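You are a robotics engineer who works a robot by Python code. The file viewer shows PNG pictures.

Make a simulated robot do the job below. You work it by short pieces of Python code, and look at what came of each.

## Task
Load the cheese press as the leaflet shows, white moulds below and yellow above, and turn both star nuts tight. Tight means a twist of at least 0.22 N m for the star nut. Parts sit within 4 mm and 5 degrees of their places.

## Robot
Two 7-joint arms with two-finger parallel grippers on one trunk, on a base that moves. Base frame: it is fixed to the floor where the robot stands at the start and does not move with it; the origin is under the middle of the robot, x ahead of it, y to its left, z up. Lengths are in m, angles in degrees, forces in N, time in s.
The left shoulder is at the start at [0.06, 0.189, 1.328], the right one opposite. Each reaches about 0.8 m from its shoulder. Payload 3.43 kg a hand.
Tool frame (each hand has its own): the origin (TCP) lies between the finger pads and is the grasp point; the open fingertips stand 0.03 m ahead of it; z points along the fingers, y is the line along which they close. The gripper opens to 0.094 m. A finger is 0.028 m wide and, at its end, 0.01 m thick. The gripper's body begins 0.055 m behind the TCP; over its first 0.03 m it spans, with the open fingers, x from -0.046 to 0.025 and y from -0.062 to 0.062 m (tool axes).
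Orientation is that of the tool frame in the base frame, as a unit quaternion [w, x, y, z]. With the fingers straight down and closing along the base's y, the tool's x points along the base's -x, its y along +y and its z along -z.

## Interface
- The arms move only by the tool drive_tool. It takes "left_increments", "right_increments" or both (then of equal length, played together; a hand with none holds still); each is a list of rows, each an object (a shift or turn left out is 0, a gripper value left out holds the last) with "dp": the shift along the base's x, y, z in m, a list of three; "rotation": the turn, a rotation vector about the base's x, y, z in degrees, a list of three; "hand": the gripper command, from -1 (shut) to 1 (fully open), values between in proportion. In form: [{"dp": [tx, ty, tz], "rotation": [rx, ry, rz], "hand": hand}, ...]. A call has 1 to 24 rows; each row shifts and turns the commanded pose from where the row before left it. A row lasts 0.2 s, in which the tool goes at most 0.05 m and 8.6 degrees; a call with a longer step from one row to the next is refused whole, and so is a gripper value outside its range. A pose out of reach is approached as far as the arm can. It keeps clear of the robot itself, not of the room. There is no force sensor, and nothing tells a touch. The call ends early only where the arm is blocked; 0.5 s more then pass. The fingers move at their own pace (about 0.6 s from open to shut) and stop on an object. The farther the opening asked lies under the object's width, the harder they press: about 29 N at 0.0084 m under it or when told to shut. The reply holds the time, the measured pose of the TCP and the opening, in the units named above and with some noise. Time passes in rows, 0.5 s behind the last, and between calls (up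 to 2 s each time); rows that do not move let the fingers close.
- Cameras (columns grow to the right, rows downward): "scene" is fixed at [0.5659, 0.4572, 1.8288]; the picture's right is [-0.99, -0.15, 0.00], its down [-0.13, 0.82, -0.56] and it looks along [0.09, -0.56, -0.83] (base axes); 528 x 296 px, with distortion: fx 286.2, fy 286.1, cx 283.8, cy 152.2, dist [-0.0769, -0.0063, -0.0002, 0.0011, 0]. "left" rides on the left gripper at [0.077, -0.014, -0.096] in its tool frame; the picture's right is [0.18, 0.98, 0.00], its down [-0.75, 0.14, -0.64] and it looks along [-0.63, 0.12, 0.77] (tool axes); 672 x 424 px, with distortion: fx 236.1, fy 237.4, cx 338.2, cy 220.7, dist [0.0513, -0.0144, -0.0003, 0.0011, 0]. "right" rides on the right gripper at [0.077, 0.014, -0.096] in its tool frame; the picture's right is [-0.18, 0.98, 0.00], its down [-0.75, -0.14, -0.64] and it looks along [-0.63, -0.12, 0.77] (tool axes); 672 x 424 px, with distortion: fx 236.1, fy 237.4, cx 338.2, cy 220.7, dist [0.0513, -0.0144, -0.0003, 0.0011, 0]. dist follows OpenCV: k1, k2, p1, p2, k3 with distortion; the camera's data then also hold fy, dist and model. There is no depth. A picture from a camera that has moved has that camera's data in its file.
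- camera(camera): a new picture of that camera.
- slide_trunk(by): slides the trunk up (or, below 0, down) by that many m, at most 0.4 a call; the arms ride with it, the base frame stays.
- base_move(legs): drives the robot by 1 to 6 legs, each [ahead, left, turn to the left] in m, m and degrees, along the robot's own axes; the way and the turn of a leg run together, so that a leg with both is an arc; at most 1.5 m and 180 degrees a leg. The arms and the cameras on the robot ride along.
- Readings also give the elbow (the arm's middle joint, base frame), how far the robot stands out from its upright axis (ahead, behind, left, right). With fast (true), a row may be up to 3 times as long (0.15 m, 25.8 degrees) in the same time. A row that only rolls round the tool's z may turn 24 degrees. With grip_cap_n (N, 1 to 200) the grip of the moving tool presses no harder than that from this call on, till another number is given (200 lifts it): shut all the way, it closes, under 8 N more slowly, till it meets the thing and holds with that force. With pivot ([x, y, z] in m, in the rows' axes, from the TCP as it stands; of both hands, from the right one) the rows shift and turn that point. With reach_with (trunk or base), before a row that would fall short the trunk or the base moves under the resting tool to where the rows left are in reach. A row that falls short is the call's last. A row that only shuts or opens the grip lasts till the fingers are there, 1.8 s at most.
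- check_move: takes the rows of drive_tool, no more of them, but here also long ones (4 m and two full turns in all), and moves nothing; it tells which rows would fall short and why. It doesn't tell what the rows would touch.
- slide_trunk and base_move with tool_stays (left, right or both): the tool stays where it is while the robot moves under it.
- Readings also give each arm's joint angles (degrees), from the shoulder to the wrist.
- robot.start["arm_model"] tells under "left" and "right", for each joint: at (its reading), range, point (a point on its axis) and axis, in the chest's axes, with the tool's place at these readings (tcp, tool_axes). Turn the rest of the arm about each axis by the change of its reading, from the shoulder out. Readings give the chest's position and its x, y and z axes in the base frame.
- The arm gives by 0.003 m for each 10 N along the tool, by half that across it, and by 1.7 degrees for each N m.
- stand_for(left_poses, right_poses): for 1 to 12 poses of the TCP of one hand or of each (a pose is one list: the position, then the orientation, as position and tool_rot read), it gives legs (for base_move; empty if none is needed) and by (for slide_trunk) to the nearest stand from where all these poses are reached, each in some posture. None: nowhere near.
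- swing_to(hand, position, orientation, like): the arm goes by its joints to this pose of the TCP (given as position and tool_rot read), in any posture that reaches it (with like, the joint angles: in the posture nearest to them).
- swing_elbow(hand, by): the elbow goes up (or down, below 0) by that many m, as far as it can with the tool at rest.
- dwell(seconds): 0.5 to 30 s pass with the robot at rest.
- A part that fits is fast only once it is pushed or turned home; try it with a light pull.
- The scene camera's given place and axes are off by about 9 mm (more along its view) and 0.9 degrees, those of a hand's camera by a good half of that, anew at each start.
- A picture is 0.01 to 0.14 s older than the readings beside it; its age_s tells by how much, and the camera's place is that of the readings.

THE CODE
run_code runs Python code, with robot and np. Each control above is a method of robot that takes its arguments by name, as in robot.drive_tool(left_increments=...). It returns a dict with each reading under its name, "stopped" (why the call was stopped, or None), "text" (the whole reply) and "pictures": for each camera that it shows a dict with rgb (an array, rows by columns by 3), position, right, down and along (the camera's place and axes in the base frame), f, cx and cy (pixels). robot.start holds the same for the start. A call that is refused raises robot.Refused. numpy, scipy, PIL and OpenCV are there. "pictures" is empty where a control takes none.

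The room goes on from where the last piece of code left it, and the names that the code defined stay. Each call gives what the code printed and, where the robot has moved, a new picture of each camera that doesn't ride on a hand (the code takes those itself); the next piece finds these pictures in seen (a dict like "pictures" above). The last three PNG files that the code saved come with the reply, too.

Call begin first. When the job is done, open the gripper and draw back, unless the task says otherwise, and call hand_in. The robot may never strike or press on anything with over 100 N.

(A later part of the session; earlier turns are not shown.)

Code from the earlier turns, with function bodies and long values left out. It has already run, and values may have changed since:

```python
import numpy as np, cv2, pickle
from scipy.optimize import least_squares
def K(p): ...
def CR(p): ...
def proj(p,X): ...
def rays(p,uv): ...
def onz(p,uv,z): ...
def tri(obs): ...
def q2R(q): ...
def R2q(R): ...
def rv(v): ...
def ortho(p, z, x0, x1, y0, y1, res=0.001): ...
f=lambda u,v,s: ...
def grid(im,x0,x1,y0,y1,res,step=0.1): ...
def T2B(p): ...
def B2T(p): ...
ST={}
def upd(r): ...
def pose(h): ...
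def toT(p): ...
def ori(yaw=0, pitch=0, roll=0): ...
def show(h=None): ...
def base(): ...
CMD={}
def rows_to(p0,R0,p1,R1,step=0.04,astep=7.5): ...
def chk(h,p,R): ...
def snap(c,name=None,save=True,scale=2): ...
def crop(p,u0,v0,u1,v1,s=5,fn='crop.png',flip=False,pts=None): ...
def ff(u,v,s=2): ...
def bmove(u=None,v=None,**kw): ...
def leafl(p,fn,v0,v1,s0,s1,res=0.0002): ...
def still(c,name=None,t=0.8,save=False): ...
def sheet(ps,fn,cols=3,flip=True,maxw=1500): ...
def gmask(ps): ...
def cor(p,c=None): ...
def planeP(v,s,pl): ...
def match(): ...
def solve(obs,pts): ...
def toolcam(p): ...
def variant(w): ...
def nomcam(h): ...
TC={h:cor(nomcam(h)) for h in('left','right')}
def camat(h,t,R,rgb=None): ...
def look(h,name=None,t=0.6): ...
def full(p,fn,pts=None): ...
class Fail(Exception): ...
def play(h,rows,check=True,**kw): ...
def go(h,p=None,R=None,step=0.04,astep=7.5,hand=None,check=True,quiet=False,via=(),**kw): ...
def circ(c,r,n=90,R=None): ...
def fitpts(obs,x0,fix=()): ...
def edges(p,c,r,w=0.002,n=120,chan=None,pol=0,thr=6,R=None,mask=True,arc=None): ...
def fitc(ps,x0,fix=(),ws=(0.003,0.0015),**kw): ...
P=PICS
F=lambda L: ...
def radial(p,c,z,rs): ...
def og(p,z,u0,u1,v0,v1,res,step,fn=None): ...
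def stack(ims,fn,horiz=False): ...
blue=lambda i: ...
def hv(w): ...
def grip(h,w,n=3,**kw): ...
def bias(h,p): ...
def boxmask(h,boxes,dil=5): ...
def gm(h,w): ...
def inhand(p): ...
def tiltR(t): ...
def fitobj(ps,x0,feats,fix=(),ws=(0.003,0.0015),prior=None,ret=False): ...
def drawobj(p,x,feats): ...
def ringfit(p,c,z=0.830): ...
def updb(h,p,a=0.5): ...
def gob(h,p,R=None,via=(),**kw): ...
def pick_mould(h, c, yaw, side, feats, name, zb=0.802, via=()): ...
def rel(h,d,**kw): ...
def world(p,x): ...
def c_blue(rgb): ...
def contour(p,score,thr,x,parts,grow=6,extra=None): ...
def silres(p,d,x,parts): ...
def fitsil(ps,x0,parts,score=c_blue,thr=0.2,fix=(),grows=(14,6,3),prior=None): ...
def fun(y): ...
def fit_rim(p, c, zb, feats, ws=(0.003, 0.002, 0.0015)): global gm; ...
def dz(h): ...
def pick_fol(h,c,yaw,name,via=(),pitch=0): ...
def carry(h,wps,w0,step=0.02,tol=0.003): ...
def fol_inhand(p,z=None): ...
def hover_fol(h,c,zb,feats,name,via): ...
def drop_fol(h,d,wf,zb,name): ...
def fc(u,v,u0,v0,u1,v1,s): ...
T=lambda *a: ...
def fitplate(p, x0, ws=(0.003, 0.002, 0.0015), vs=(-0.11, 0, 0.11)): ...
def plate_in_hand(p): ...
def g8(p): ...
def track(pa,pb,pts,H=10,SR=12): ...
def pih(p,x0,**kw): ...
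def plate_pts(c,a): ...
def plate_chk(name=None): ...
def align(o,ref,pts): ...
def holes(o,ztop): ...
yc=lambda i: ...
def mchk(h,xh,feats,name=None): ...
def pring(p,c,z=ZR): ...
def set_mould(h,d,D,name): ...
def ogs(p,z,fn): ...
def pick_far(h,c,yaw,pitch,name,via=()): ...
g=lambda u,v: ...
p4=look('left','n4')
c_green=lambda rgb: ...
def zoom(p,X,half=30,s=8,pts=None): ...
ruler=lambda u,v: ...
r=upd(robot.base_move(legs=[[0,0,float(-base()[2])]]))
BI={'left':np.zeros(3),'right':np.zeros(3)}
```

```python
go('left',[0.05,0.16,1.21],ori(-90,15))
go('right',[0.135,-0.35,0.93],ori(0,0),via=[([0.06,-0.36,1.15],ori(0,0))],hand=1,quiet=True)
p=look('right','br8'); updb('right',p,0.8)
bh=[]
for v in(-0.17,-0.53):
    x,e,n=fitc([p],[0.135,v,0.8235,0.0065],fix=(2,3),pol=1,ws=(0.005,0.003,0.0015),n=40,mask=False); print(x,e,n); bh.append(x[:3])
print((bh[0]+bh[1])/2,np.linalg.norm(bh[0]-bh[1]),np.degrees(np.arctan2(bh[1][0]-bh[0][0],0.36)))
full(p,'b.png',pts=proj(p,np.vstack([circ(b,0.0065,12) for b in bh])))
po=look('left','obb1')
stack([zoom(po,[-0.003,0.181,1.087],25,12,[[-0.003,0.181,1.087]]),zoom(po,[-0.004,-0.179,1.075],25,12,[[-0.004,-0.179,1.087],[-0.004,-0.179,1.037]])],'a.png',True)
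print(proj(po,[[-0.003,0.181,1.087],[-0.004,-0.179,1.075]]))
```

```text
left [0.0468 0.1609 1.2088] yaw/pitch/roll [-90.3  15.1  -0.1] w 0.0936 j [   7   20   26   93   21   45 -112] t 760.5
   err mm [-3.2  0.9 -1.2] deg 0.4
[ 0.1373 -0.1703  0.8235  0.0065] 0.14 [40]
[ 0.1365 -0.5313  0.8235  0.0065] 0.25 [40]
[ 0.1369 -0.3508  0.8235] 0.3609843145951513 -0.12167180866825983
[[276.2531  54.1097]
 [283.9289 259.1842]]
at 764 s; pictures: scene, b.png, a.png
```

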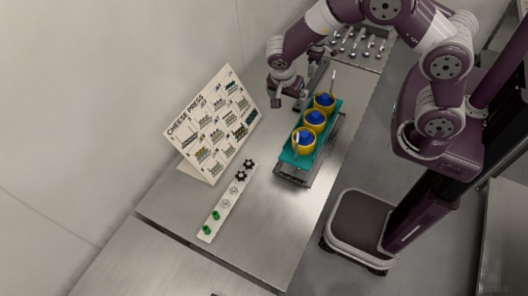

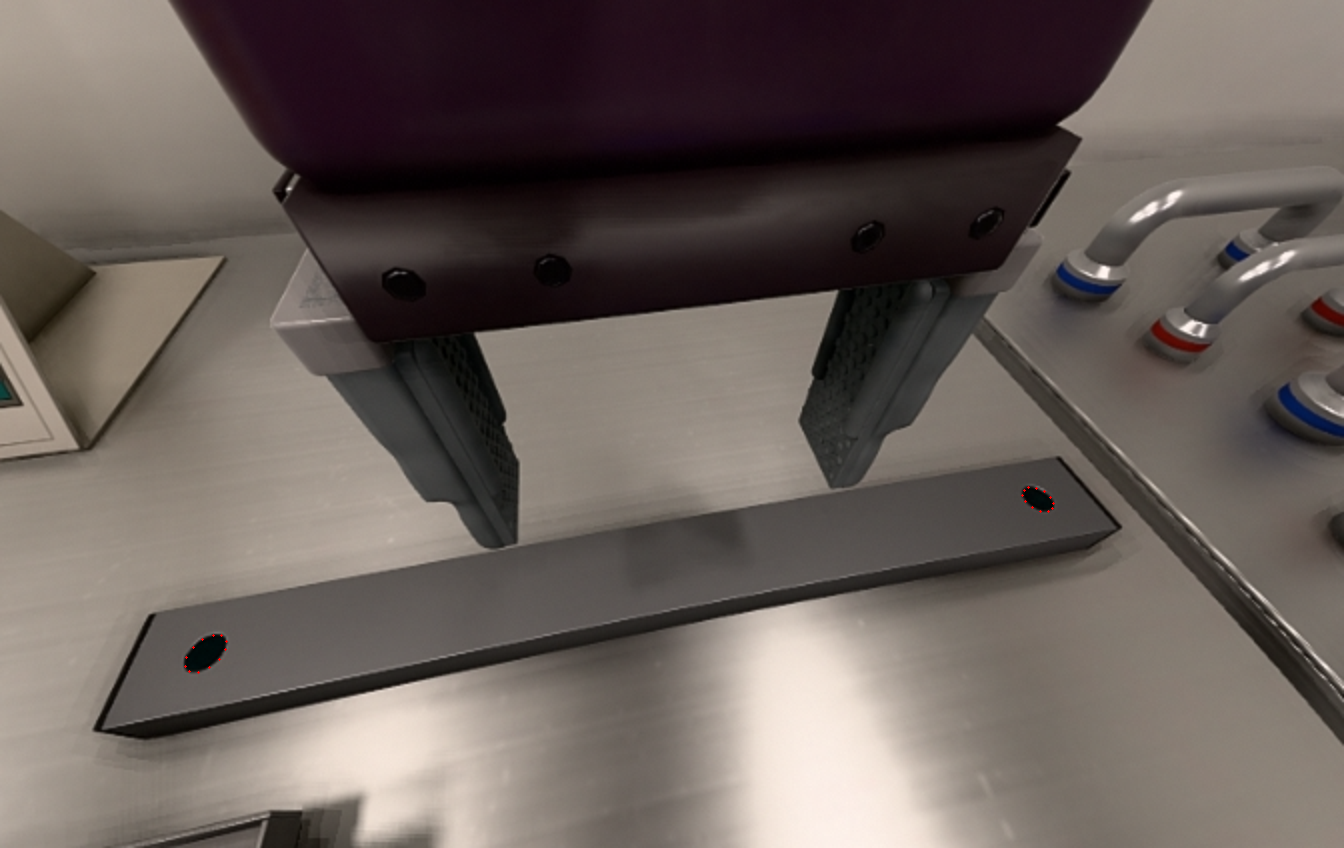

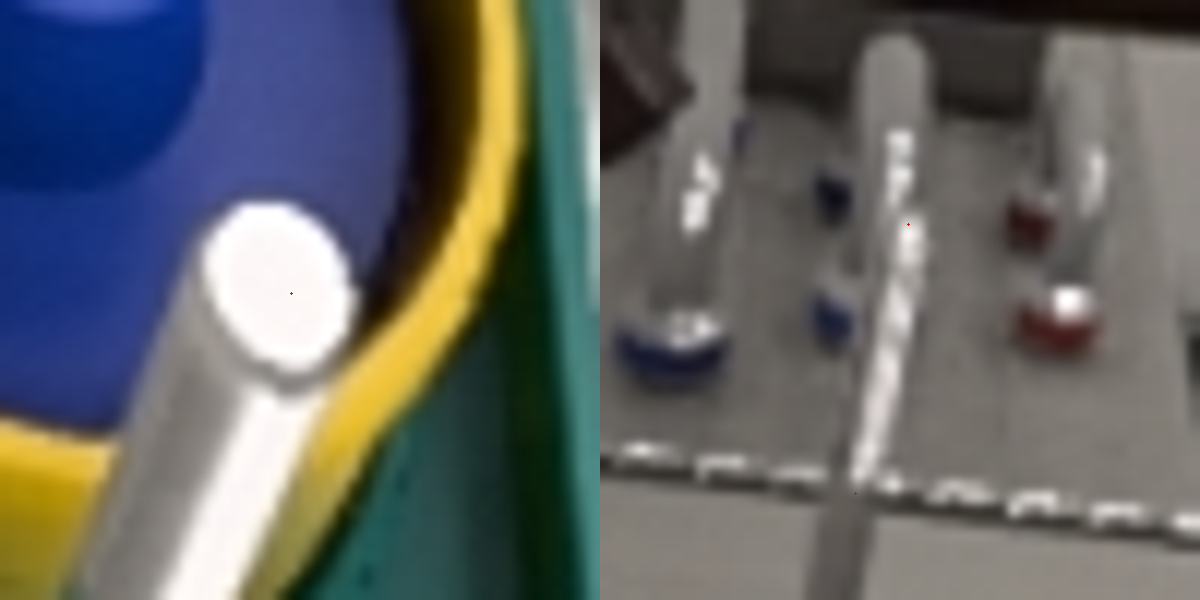

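```python
oL=onz(po,fc(278,286,251,29,301,79,12),1.087); oR=onz(po,fc(245,492,259,234,309,284,12),1.037); print(oL,oR)
gob('right',[0.1369,-0.3508,0.875],ori(90,0),via=[([0.135,-0.35,0.92],ori(90,0))],hand=hv(0.07),quiet=True)
p=look('right','br9'); updb('right',p,0.6); print(p['tcp'])
gob('right',[0.1369,-0.3508,0.8355],step=0.012,quiet=True); dz('right')
grip('right',0.048,1); w=grip('right',0,3)
bref=look('right','br10')
def bar_edges(p):
    g=p['rgb'].astype(np.float32).mean(2); out=[]
    for v in(12,60,110,235,260):
        r=cv2.GaussianBlur(g[v-2:v+3].mean(0)[None],(0,0),0.8)[0]; d=np.abs(np.gradient(r))
        for y in(-0.02,0.02):
            xs=np.linspace(0.12,-0.12,200); uv=proj(TC['right'],np.c_[xs,0*xs+y,0*xs+0.012]); u=int(round(np.interp(v,uv[:,1],uv[:,0])))
            k=u-8+d[u-8:u+9].argmax(); out.append(round(float(k+0.5*(d[k-1]-d[k+1])/(d[k-1]-2*d[k]+d[k+1]-1e-9)),1))
    return out
print(bar_edges(bref))
for q in([0.135,-0.35,0.86],[0.13,-0.35,0.92],[0.11,-0.35,1.02],[0.085,-0.35,1.15]):
    carry('right',[(q,None)],0.0396,step=0.009); p=look('right'); print(bar_edges(p))
stack([crop(q,240,0,460,290,3,None,flip=True) for q in(bref,p)],'a.png',True)
```

```text
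[-0.0023  0.1808  1.087 ] [-0.0024 -0.1788  1.037 ]
[ 0.1367 -0.3515  0.8756]
Traceback (most recent call last):
  File "code116", line 5, in <module>
    gob('right',[0.1369,-0.3508,0.8355],step=0.012,quiet=True); dz('right')
    ~~~^^^^^^^^^^^^^^^^^^^^^^^^^^^^^^^^^^^^^^^^^^^^^^^^^^^^^^^
  File "code39", line 6, in gob
    return go(h,np.array(p)-BI[h],R,via=[(None if q is None else np.array(q)-BI[h],r) for q,r in via],**kw)
  File "code24", line 22, in go
    r=play(h,rows,check,**kw); CMD[h]=(p1,R1)
  File "code24", line 10, in play
    raise Fail('check(%d): '%i+t)
Fail: check(0): right hand would fall short: row 4 (row 4: the arm is stretched; short by 0.01 m and 0.0 degrees; the last pose is in reach with the trunk moved by -0.15 m; with reach_with the robot looks for a place from which the rows are in reach)
at 769 s; pictures: scene
```

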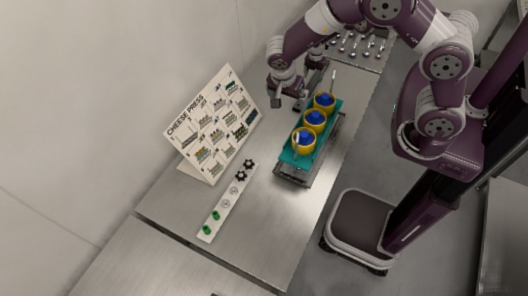

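```python
r=upd(robot.slide_trunk(by=-0.04,tool_stays='both')); CMD.clear(); show(); print(r['stopped'],ST['chest position'])
BI['right']=np.zeros(3)
gob('right',[0.1369,-0.3508,0.868],ori(90,0),quiet=True)
p=look('right','br9'); updb('right',p,0.8); print(p['tcp'])
gob('right',[0.1369,-0.3508,0.8355],step=0.012,quiet=True); dz('right')
grip('right',0.048,1); w=grip('right',0,3)
bref=look('right','br10'); print(bref['tcp'])
def bar_edges(p):
    g=p['rgb'].astype(np.float32).mean(2); out=[]
    for v in(12,60,110,235,260):
        r=cv2.GaussianBlur(g[v-2:v+3].mean(0)[None],(0,0),0.8)[0]; d=np.abs(np.gradient(r))
        for y in(-0.02,0.02):
            xs=np.linspace(0.10,-0.12,200); uv=proj(TC['right'],np.c_[xs,0*xs+y,0*xs+0.012]); u=int(round(np.interp(v,uv[:,1],uv[:,0])))
            k=u-8+d[u-8:u+9].argmax(); out.append(round(float(k+0.5*(d[k-1]-d[k+1])/(d[k-1]-2*d[k]+d[k+1]-1e-9)),1))
    return out
print(bar_edges(bref))
for q in([0.135,-0.35,0.86],[0.13,-0.35,0.92],[0.11,-0.35,1.02],[0.085,-0.35,1.15]):
    carry('right',[(q,None)],0.0396,step=0.009); p=look('right'); print(bar_edges(p))
stack([crop(q,240,0,460,290,3,None,flip=True) for q in(bref,p)],'a.png',True)
```

```text
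left [0.0462 0.1617 1.2091] yaw/pitch/roll [-90.   15.1  -0.1] w 0.0936 j [   7   15   27   91   20   51 -109] t 770.1
right [ 0.1358 -0.3514  0.8761] yaw/pitch/roll [90.  -0.1 -0.2] w 0.0698 j [  16   90    3   48    0   38 -107] t 770.1
None [0.1578, -0.1902, 1.3148]
[ 0.1371 -0.3516  0.8683]
   rel. err mm [ 1.   1.7 -0.8] z 0.8347
width 0.0478
width 0.0397
[ 0.1382 -0.3497  0.8336]
[229.9, 346.9, 247.3, 352.6, 257.6, 359.8, 308.5, 371.1, 320.1, 374.9]
carried, width 0.0397
[230.0, 346.8, 247.5, 352.1, 266.0, 359.3, 308.5, 371.1, 320.2, 374.9]
carried, width 0.0397
[230.0, 349.0, 247.5, 354.0, 266.0, 359.2, 308.5, 371.0, 320.2, 374.9]
carried, width 0.0397
[230.0, 348.7, 247.6, 353.9, 266.1, 359.2, 308.4, 371.0, 320.2, 374.9]
carried, width 0.0397
[230.0, 348.9, 247.5, 353.9, 266.1, 359.2, 308.5, 371.0, 320.2, 374.9]
at 787 s; pictures: scene, a.png
```

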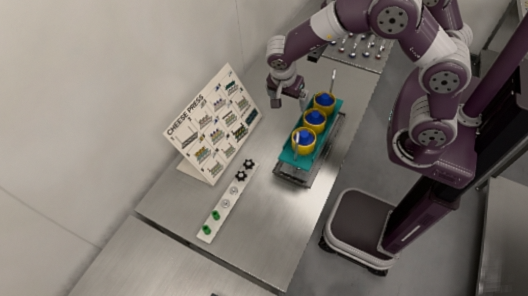

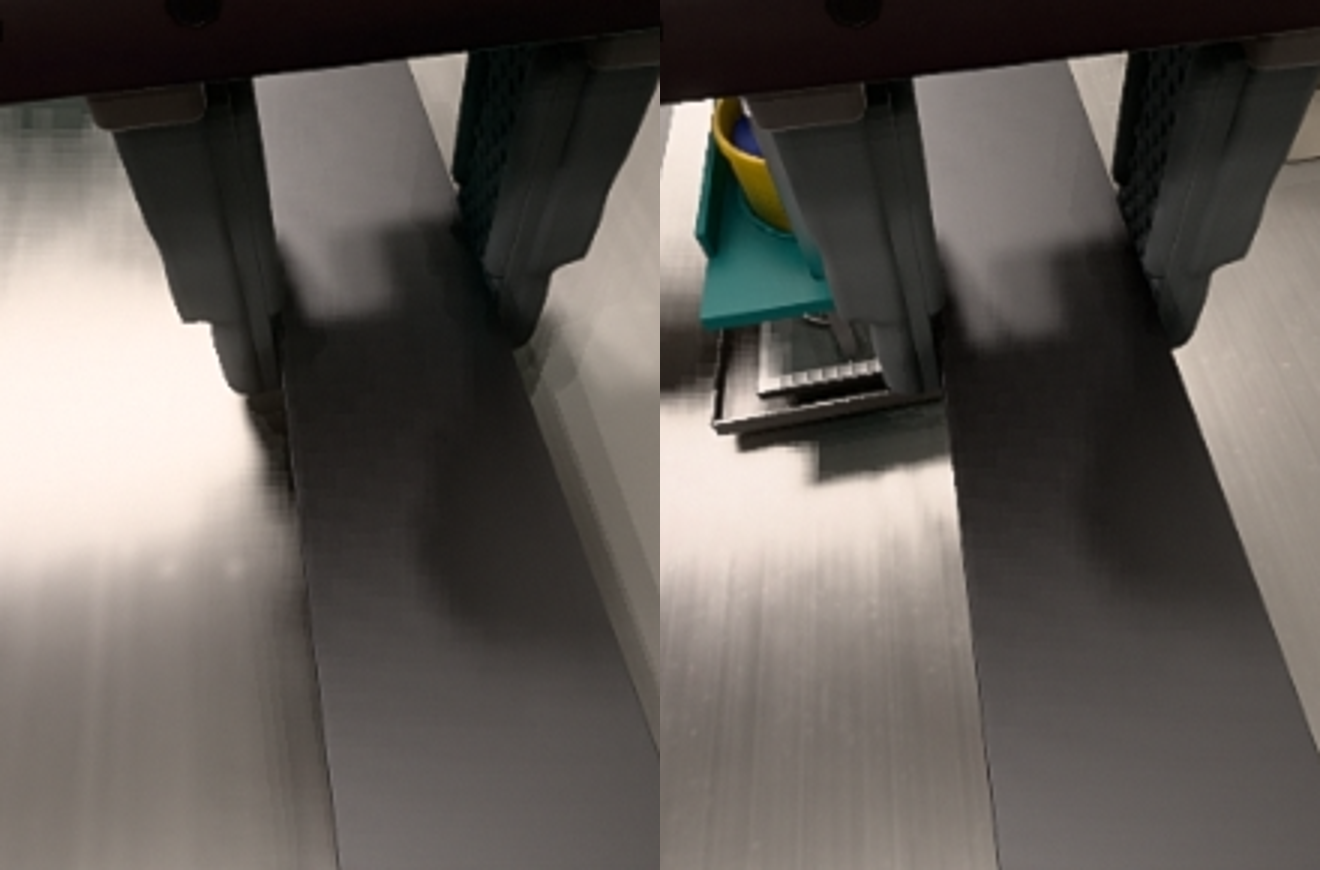

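```python
po=look('left','obb2')
def rodtop(p,guess):
    x,e,n=fitc([p],[*guess[:2],1.087,0.0042],fix=(2,),pol=-1,ws=(0.0025,0.0015,0.001),n=40,mask=False,thr=8); return x,e,n
print(rodtop(P['obb1'],oL)); x,e,n=rodtop(po,oL); print(x,e,n); oL=x[:3]
im1=zoom(po,[-0.003,-0.179,1.06],25,12,[[-0.003,-0.179,1.087],[-0.003,-0.179,1.037]]); print(proj(po,[[-0.003,-0.179,1.06]]))
carry('right',[([0.03,-0.2,1.145],None),([-0.0015,0.001,1.14],ori(89.9,0))],0.0396,step=0.01)
p=look('right','br11'); updb('right',p); print(p['tcp'],bias('right',p),bar_edges(p))
o=look('left','obb3',t=0); full(o,'a.png'); im1.save('b.png')
```

```text
(array([-0.0024,  0.1806,  1.087 ,  0.0042]), np.float64(0.12), [40])
[-0.003   0.1804  1.087   0.0042] 0.11 [40]
[[286.3286 252.6643]]
carried, width 0.0397
[-0.0003  0.0017  1.1415] (array([0.0013, 0.    , 0.0017]), array([0.2278, 0.518 , 0.1065])) [234.9, 355.9, 252.0, 352.5, 270.0, 357.7, 308.6, 371.0, 323.1, 374.9]
at 797 s; pictures: scene, a.png, b.png
```

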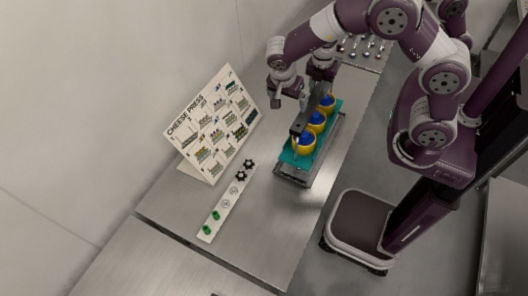

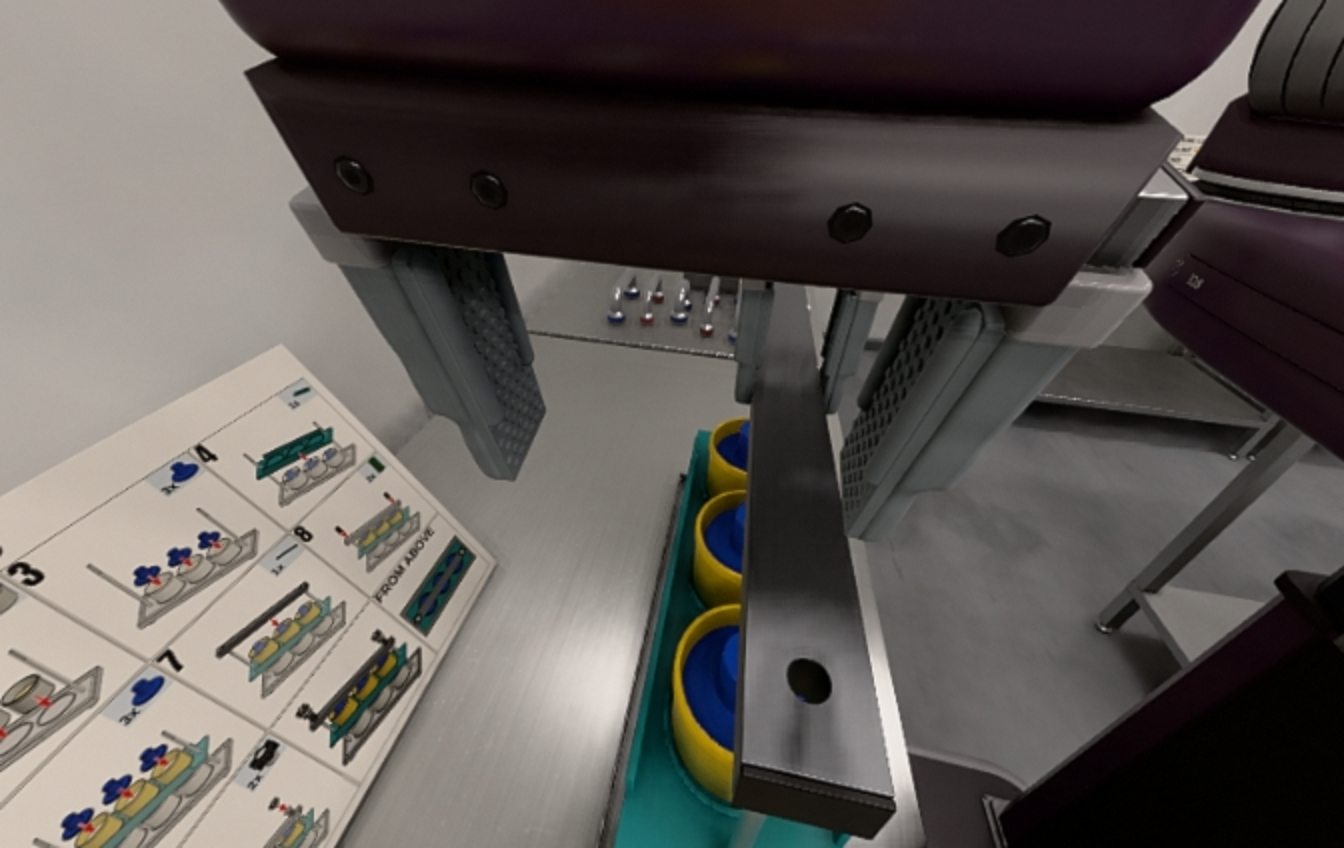

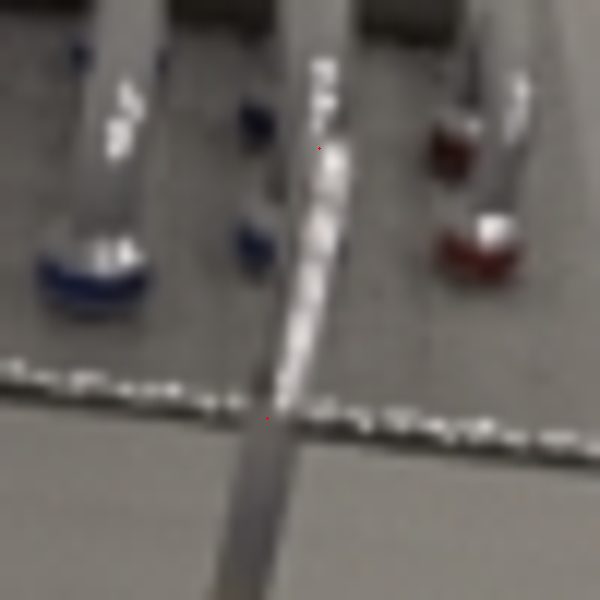

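```python
oR=np.array([-0.0038,-0.179,1.087])
def barmeas(o,p,guess):
    zt=p['tcp'][2]-0.0105
    x,e,n=fitc([o],[*guess,zt,0.0065],fix=(2,),pol=1,ws=(0.003,0.002,0.0012),n=40,mask=False); print('hole',x,e,n)
    im=ortho(o,zt,-0.035,0.03,-0.2,0.21,0.00025).astype(np.float32).mean(2); us=np.arange(0.03,-0.035,-0.00025); vs_=np.arange(0.21,-0.2,-0.00025)
    res=[]
    for v in(0.195,0.15,0.12,0.09,0.06,0.03,-0.06,-0.09,-0.12,-0.15):
        j=np.argmin(abs(vs_-v)); r=cv2.GaussianBlur(im[:,j-10:j+10].mean(1)[None],(0,0),2)[0]; d=abs(np.gradient(r))
        m=abs(us-(x[0]-0.02))<0.004; res.append((v,round(us[m][d[m].argmax()]*1000+20,1)))
    print('front edge +20mm',res)
    og(o,zt,-0.035,0.03,-0.2,0.21,0.00028,0.02,'a.png'); return x
hl=barmeas(o,p,onz(o,ff(809,681),p['tcp'][2]-0.0105)[:2]); print('dL',(oL-hl[:3])*1000)
stack([crop(q,240,0,460,290,2,None,flip=True) for q in(bref,p)],'b.png',True)
```

```text
hole [-0.0013  0.1837  1.131   0.0065] 0.17 [40]
front edge +20mm [(0.195, np.float64(-0.5)), (0.15, np.float64(-0.5)), (0.12, np.float64(0.5)), (0.09, np.float64(-0.3)), (0.06, np.float64(-0.3)), (0.03, np.float64(-3.8)), (-0.06, np.float64(-0.0)), (-0.09, np.float64(-0.5)), (-0.12, np.float64(-0.3)), (-0.15, np.float64(-0.3))]
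dL [ -1.7319  -3.3105 -44.0294]
at 797 s; pictures: a.png, b.png
```

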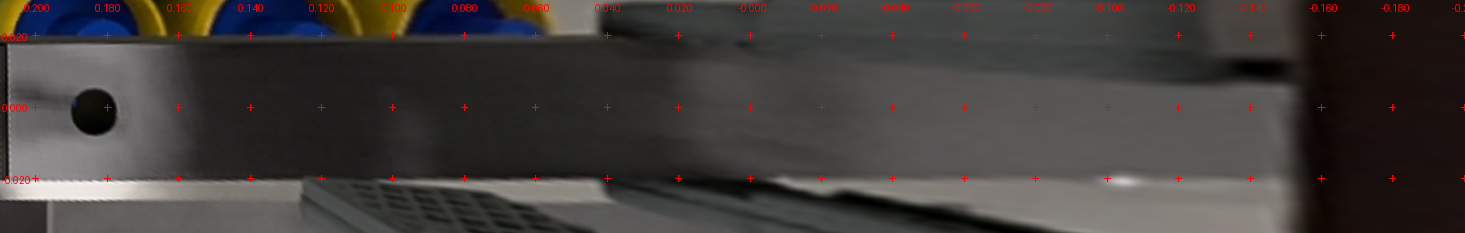

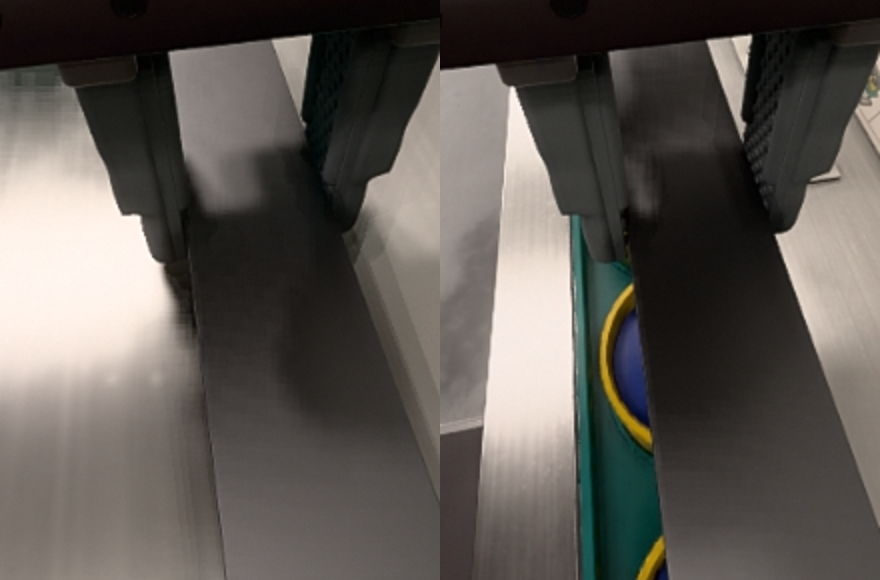

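```python
def lineedges(p,A,B,n,w,ts,pol=0,thr=3):
    g=p['rgb'].astype(np.float32); out=[]; m=gm(p['cam'],p['w'])
    for t in ts:
        X=A+(B-A)*t; U=proj(p,[X+n*d for d in np.linspace(-w,w,41)]).astype(np.float32)
        if not(3<U[20,0]<668 and 3<U[20,1]<420) or m[int(U[20,1]),int(U[20,0])]: continue
        no=U[-1]-U[0]; no=no/np.linalg.norm(no)*0.6
        a=cv2.remap(g,(U+no)[:,:1].copy(),(U+no)[:,1:].copy(),cv2.INTER_CUBIC)[:,0]; b=cv2.remap(g,(U-no)[:,:1].copy(),(U-no)[:,1:].copy(),cv2.INTER_CUBIC)[:,0]
        G=np.linalg.norm(a-b,axis=1); k=G.argmax()
        if 0<k<40 and G[k]>thr: out.append(U[k])
    return np.array(out).reshape(-1,2)
def bar_inhand(p,x0=(0,0,-0.016,0),ws=(0.003,0.0015)):
    # frame: tool at origin, yaw 90. x: u offset, yaw slope, z of top, z slope (per v)
    q=camat('right',np.zeros(3),ori(90,0),p['rgb']); q['w']=p['w']; x=np.array(x0,float); W=0.0199
    P_=lambda x,s,v:np.array([x[0]+s*W+x[1]*v,v,x[2]+x[3]*v])
    for w in ws:
        obs=[(s,rays(q,e)) for s in(1,-1) for e in [lineedges(q,P_(x,s,-0.09),P_(x,s,0.06),np.array([1.,0,0]),w,np.linspace(0,1,70))] if len(e)]
        def fun(x):
            r=[]
            for s,d in obs:
                nrm=np.cross(P_(x,s,0)-q['position'],P_(x,s,0.1)-q['position']); r.append(d@nrm/np.linalg.norm(nrm)*236)
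            return np.concatenate(r)
        s_=least_squares(fun,x,x_scale=[.001,.01,.001,.01],loss='cauchy',f_scale=0.3); x=s_.x
    return x,'u %.1f yaw %.2f ztop %.1f tilt %.2f med %.2f n %s'%(x[0]*1e3,-np.degrees(x[1]),x[2]*1e3,np.degrees(x[3]),np.median(abs(s_.fun)),[len(o[1]) for o in obs])
print('ref',bar_inhand(bref,(0,0,-0.0105,0))[1]); print('now',bar_inhand(p)[1])
for zt in(1.131,1.126,1.122):
    e1=lineedges(o,np.array([-0.0215,0.13,zt]),np.array([-0.0215,0.2,zt]),np.array([1.,0,0]),0.003,np.linspace(0,1,20)); e2=lineedges(o,np.array([0.0172,0.16,zt]),np.array([0.0172,0.205,zt]),np.array([1.,0,0]),0.0016,np.linspace(0,1,20))
    a,b=np.median(onz(o,e1,zt)[:,0]),np.median(onz(o,e2,zt)[:,0]); print(zt,a,b,b-a,fitc([o],[*onz(o,ff(809,681),zt)[:2],zt,0.0065],fix=(2,),pol=1,ws=(0.002,0.0012),n=40,mask=False))
```

```text
ref u -0.4 yaw 0.31 ztop -8.5 tilt 1.05 med 0.17 n [43, 25]
now u 0.5 yaw -0.33 ztop -17.1 tilt -1.44 med 0.13 n [48, 26]
1.131 -0.020450001207789545 0.017720008191384654 0.0381700093991742 (array([-0.0013,  0.1837,  1.131 ,  0.0065]), np.float64(0.16), [40])
1.126 -0.022399995932481646 0.01716000132860717 0.03955999726108882 (array([-0.0025,  0.1811,  1.126 ,  0.0067]), np.float64(0.18), [40])
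1.122 -0.02390000340890691 0.016719995576900775 0.04061999898580769 (array([-0.0035,  0.179 ,  1.122 ,  0.0069]), np.float64(0.18), [40])
at 797 s; pictures: none, as the robot has not moved
```

```python
go('right',CMD['right'][0]+[-0.0007,-0.0002,-0.011],ori(89.8,0),step=0.003,quiet=True)
p=look('right','br12'); print(p['tcp'],bar_inhand(p)[1]); o=look('left','obb4',t=0); zt=p['tcp'][2]-0.0165
print(fitc([o],[-0.003,0.1805,zt,0.0067],fix=(2,),pol=1,ws=(0.003,0.002,0.0012),n=40,mask=False),oL)
for v0,v1 in((0.13,0.2),(-0.16,-0.06)):
    e1=lineedges(o,np.array([-0.023,v0,zt]),np.array([-0.023,v1,zt]),np.array([1.,0,0]),0.004,np.linspace(0,1,20)); print(np.round(onz(o,e1,zt)[:,0]*1000+19.9,1))
og(o,zt,-0.035,0.03,-0.21,0.21,0.00028,0.02,'a.png'); crop(o,250,230,320,300,10,'b.png',flip=True,pts=proj(o,[[oR[0],oR[1],zt]]))
```

```text
[-0.0016  0.0009  1.1307] u 0.1 yaw -0.03 ztop -16.0 tilt -0.47 med 0.13 n [48, 26]
(array([-0.0046,  0.1803,  1.1142,  0.0068]), np.float64(0.11), [40]) [-0.003   0.1804  1.087 ]
[-4.7 -4.5 -4.7 -4.7 -4.5 -4.5 -4.7 -4.9 -4.9 -4.9 -4.9 -4.9 -4.9 -4.5 -4.5 -4.7 -4.7 -4.7 -4.9 -4.9]
[-5.3 -5.3 -5.1 -3.9 -3.5 -3.1 -6.3 -5.1 -4.3 -3.9 -4.3 -4.7 -4.3 -4.1 -3.9 -4.7 -4.3 -4.1 -4.1]
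at 798 s; pictures: scene, a.png, b.png
```

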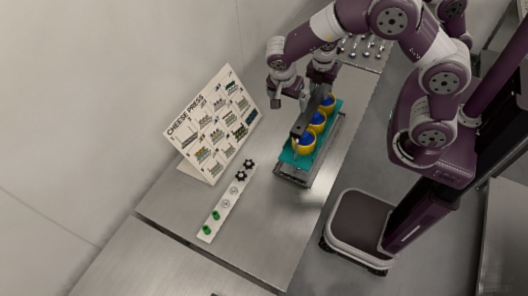

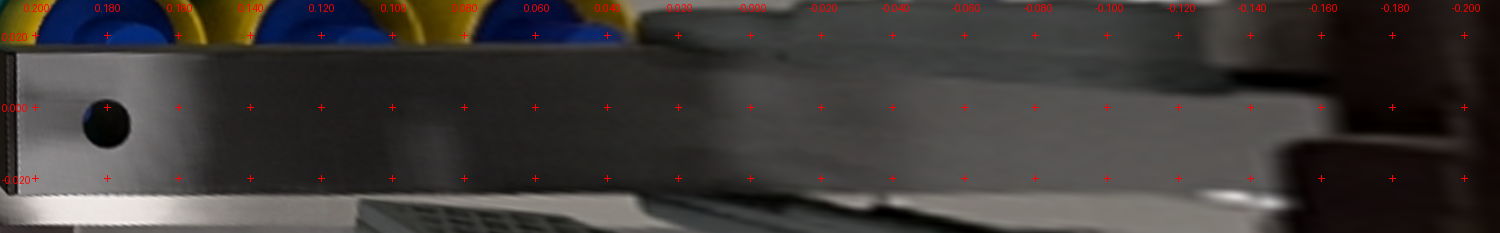

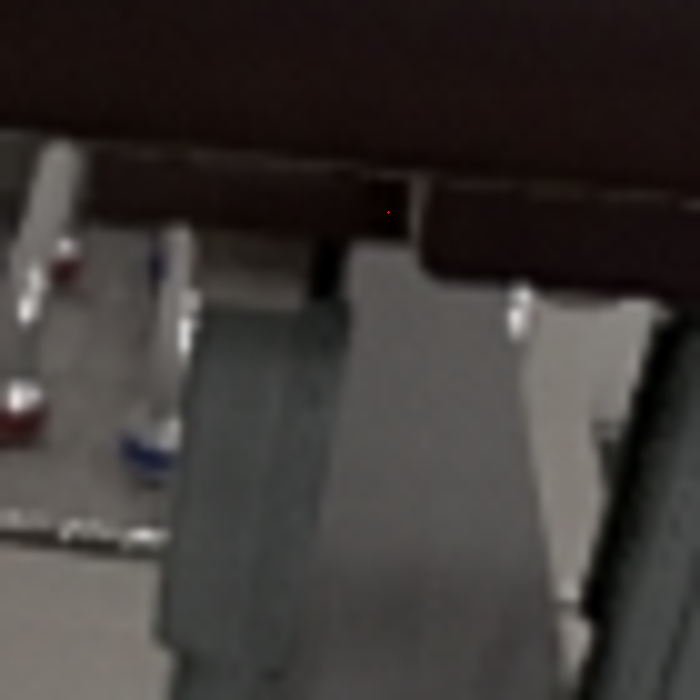

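```python
go('right',CMD['right'][0]+[0.0011,0,0],ori(89.65,0),quiet=True)
o=look('left','obb5'); print(fitc([o],[-0.003,0.1805,zt,0.0067],fix=(2,),pol=1,ws=(0.003,0.002,0.0012),n=40,mask=False))
ims=[]
for d in(0.009,0.008,0.010):
    rel('right',[0,0,-d],step=0.002,quiet=True); p=look('right'); b=bias('right',p); print(p['tcp'],b,bar_inhand(p)[1]); o=look('left',t=0)
    ims.append(zoom(o,oL,25,8))
    if b[0][2]>0.004: break
stack(ims,'a.png',True); full(o,'b.png')
```

```text
(array([-0.0032,  0.1803,  1.1142,  0.0068]), np.float64(0.11), [38])
[-0.0011  0.0005  1.1217] (array([ 0.0001, -0.001 ,  0.002 ]), array([0.2716, 0.5346, 0.3695])) u 0.3 yaw -0.16 ztop -16.4 tilt -0.92 med 0.12 n [48, 27]
[-0.0013  0.0015  1.1137] (array([-0.    ,  0.0001,  0.0019]), array([0.2356, 0.5997, 0.3276])) u 0.2 yaw -0.07 ztop -16.1 tilt -0.64 med 0.12 n [48, 27]
[-0.0015  0.0019  1.1043] (array([-0.0002,  0.0005,  0.0025]), array([0.2057, 0.5193, 0.3557])) u 0.0 yaw 0.08 ztop -15.7 tilt -0.11 med 0.13 n [48, 27]
at 805 s; pictures: scene, a.png, b.png
```

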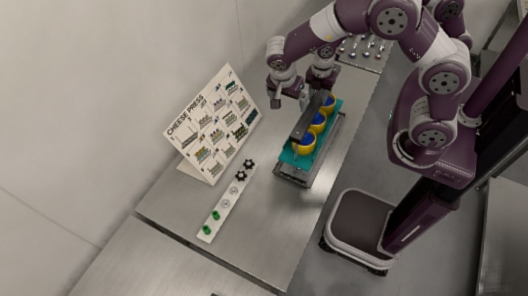

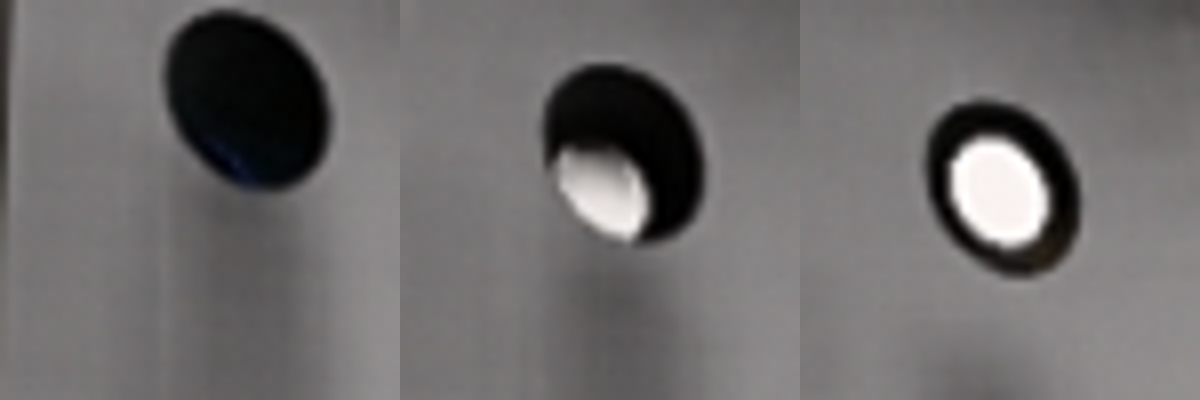

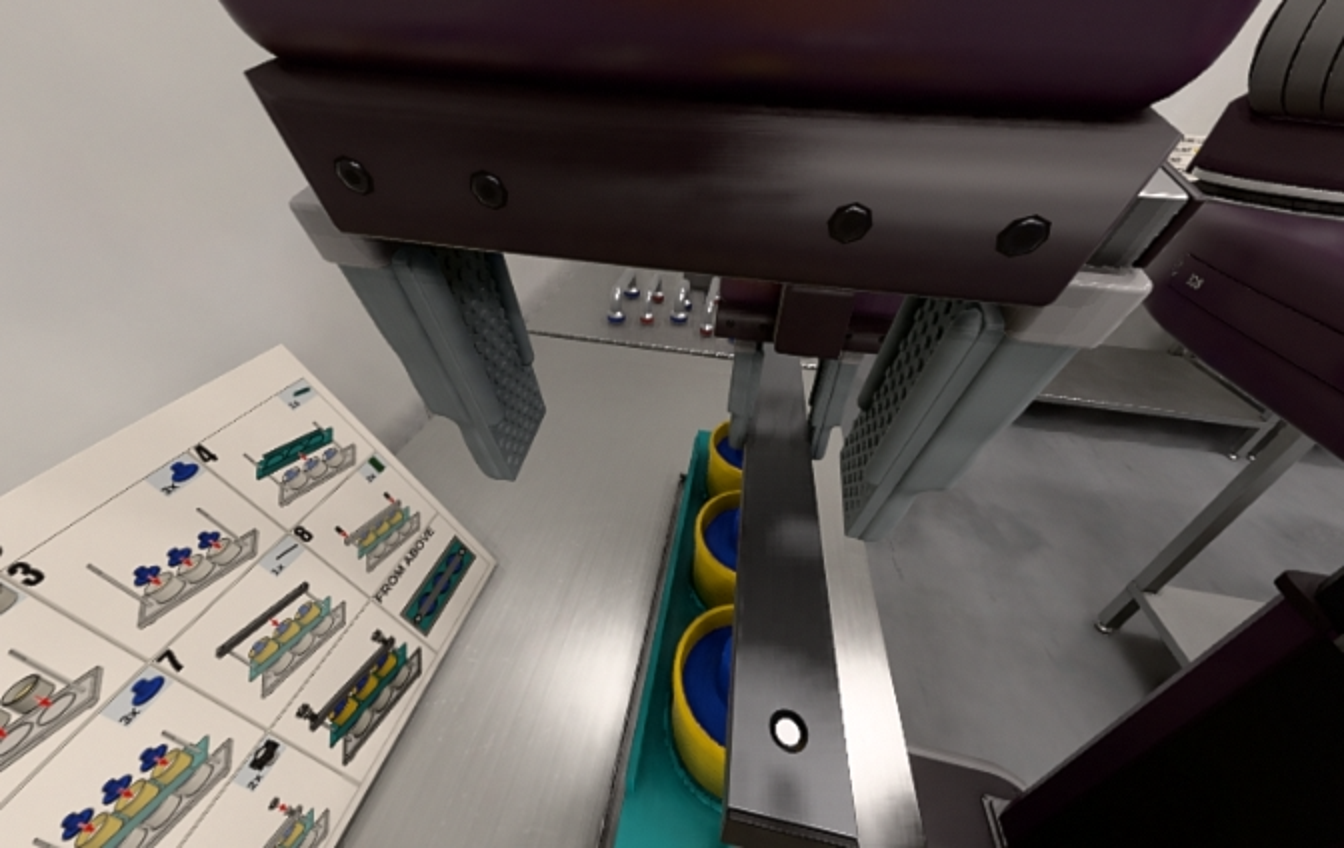

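```python
for d in(0.025,0.03,0.008,0.004):
    rel('right',[0,0,-d],step=0.005,quiet=True); p=look('right'); b=bias('right',p); print(p['tcp'],b,bar_inhand(p)[1])
    if b[0][2]>0.0042: break
o=look('left',t=0); full(o,'b.png')
```

```text
[-0.0006  0.0013  1.0789] (array([ 0.0007, -0.0002,  0.0021]), array([0.2419, 0.5139, 0.3482])) u 1.0 yaw -0.83 ztop -18.5 tilt -2.74 med 0.24 n [49, 33]
[-0.001   0.0016  1.0482] (array([0.0003, 0.0001, 0.0014]), array([0.2567, 0.5   , 0.3692])) u 0.1 yaw -0.01 ztop -15.7 tilt -0.30 med 0.14 n [47, 26]
[-0.0005  0.0015  1.0387] (array([ 0.0008,  0.    , -0.0001]), array([0.2532, 0.559 , 0.1837])) u 0.1 yaw -0.05 ztop -15.7 tilt -0.41 med 0.15 n [48, 26]
right [-0.001   0.0004  1.04  ] yaw/pitch/roll [89.6  0.2  0.1] w 0.0397 j [-31  42  21  92   0  25 -60] t 811.2
   err mm [ 0.3 -1.   5.2] deg 0.3
[-0.0004  0.0009  1.0394] (array([ 0.0009, -0.0005,  0.0046]), array([0.2222, 0.0928, 0.0817])) u 0.1 yaw -0.00 ztop -15.7 tilt -0.28 med 0.14 n [47, 26]
at 812 s; pictures: scene, b.png
```

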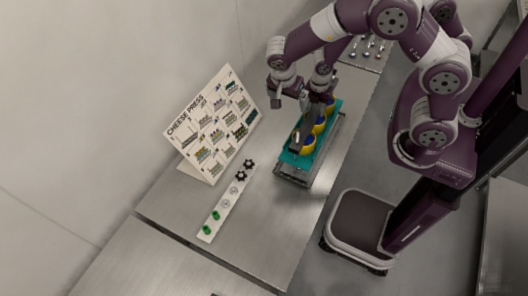

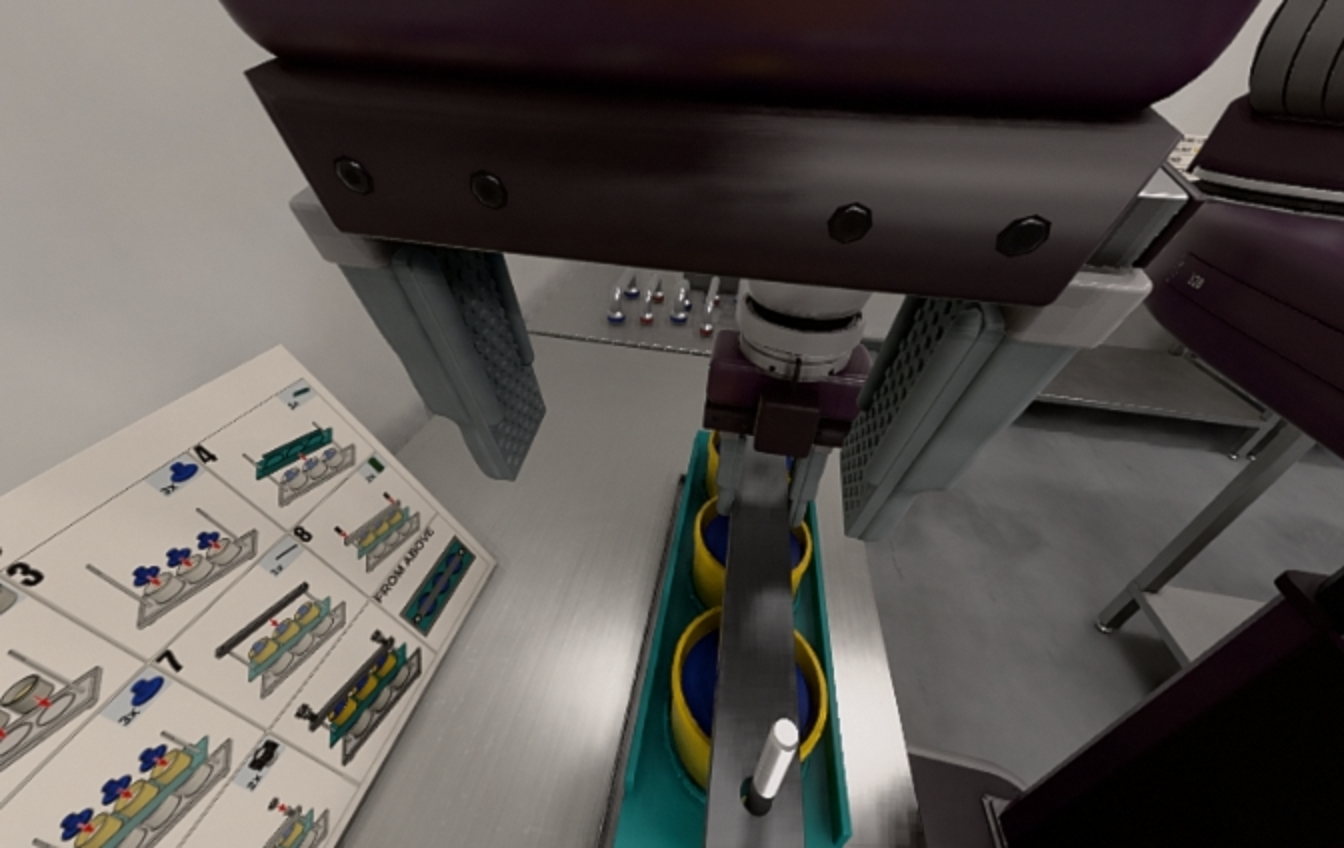

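```python
rel('right',[0,0,0.002],quiet=True); grip('right',0.05,2); grip('right',0.07,1); rel('right',[0,0,0.09],step=0.02,quiet=True)
go('left',[0.05,0.40,1.18],ori(0,0),via=[([0.05,0.28,1.21],ori(-45,0))],quiet=True)
go('right',[-0.05,-0.01,1.14],ori(0,0),hand=1,quiet=True); p=look('right','st1'); full(p,'a.png')
print(chk('right',[-0.12,-0.06,1.0],ori(10,25))[:200])
```

```text
width 0.0496
width 0.0699
every row is in reach
at 823 s; pictures: scene, a.png
```

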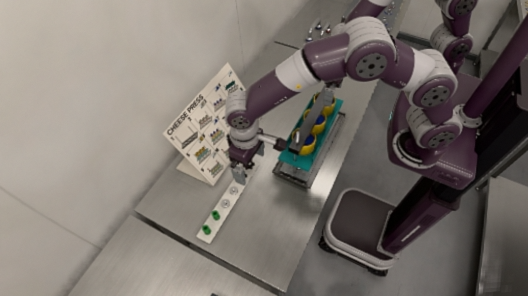

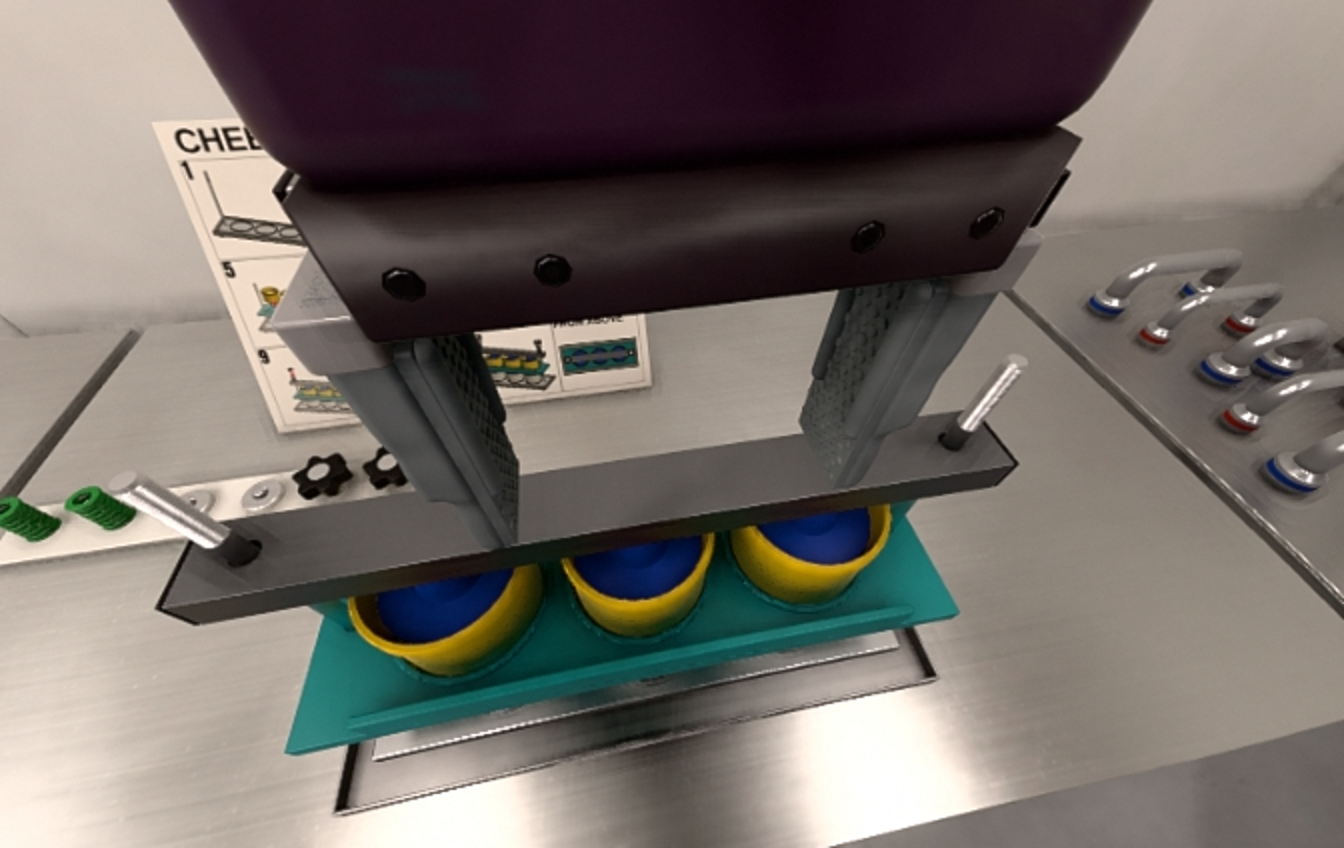

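```python
go('right',[-0.12,-0.34,1.25],ori(0,0),via=[([-0.1,-0.05,1.22],None)],quiet=True)
go('left',[0.0,0.30,1.22],ori(0,0),quiet=True)
bmove(-0.398,0.20); r=upd(robot.slide_trunk(by=-0.06)); CMD.clear(); show(); print(ST['chest position']); BI['left']=np.zeros(3)
for q,o in[([0.184,0.54,0.858],0),([0.184,0.416,0.839],0),([0.183,0.231,0.85],90),([-0.003,0.181,1.18],0)]: print(q,chk('left',q,ori(o,0))[:200])
```

```text
base [-0.396   0.2031 -0.8   ]
left [0.0164 0.516  1.1621] yaw/pitch/roll [-0.   0.  -0.1] w 0.0936 j [ 21   9  26  97   0  48 -20] t 831.3
right [-0.1042 -0.1223  1.1916] yaw/pitch/roll [0.3 0.2 0.3] w 0.0942 j [ 29  -4  15 124   0  45 -30] t 831.3
[0.2368, 0.0121, 1.2551]
[0.184, 0.54, 0.858] every row is in reach
[0.184, 0.416, 0.839] every row is in reach
[0.183, 0.231, 0.85] every row is in reach
[-0.003, 0.181, 1.18] every row is in reach
at 831 s; pictures: scene
```

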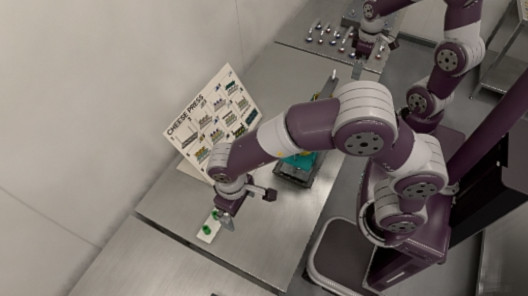

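```python
SP=[(0.0125,0.0,0.040)]; ZK=0.808
SF=[dict(h=0.04,r=0.0064,pol=1,thr=3,n=48)]
def spring_fit(p,x0,fix=(2,3,4)):
    a,i=fitobj([p],x0,SF,fix=fix,ws=(0.003,0.002,0.001)); b,j=fitsil([p],a,SP,score=c_green,thr=0.25,fix=fix,grows=(5,3)); print('  hole',i,'| outline',j); return (a+b)/2
def pick_spring(h,c,name):
    gob(h,[c[0],c[1],0.895],ori(0,0),via=[([c[0]-0.03,c[1],0.96],ori(0,0))],hand=hv(0.042),quiet=True)
    p=look(h,name+'a'); updb(h,p,0.8); x=spring_fit(p,[*c,ZK,0,0]); assert np.linalg.norm(x[:2]-c)<0.004
    rel(h,[*(x[:2]-p['tcp'][:2]),0.856-p['tcp'][2]],step=0.01,quiet=True); dz(h)
    grip(h,0.030,1); w=grip(h,0,3); assert 0.02<w<0.027
    p0=look(h,name+'b'); print(p0['tcp'])
    rel(h,[0,0,0.035],step=0.006,quiet=True); dz(h)
    p=look(h,name+'c'); xh=spring_fit(inhand(p),[0,0,ZK-p0['tcp'][2],0,0]); spring_fit(inhand(p),xh,fix=(3,4))
    stack([crop(q,280,120,400,260,5,None,flip=True,pts=drawobj(inhand(q),xh,[dict(h=.04,r=.0064),dict(h=.04,r=.0125),dict(h=0,r=.0125)])) for q in(p0,p)],'a.png',True); return xh,w
xh,w=pick_spring('left',np.array([0.1843,0.5404]),'sp1')
```

```text
hole c [183.  539.8 808. ] tilt [0. 0.] rms 0.37px n [44] | outline c [184.3 539.7 808. ] tilt [0. 0.] rms 1.01px n [140]
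   rel. err mm [-0.1  2.6  0.2] z 0.8563
width 0.0303
width 0.0242
[0.1842 0.5409 0.8562]
   rel. err mm [ 0.9  0.7 -2.1] z 0.889
  hole c [  0.3  -0.2 -48.2] tilt [0. 0.] rms 0.62px n [47] | outline c [ -0.2  -1.1 -48.2] tilt [0. 0.] rms 1.40px n [84]
  hole c [  3.    0.3 -51.8] tilt [0. 0.] rms 0.35px n [44] | outline c [  3.6   0.3 -53. ] tilt [0. 0.] rms 0.72px n [89]
at 840 s; pictures: scene, a.png
```

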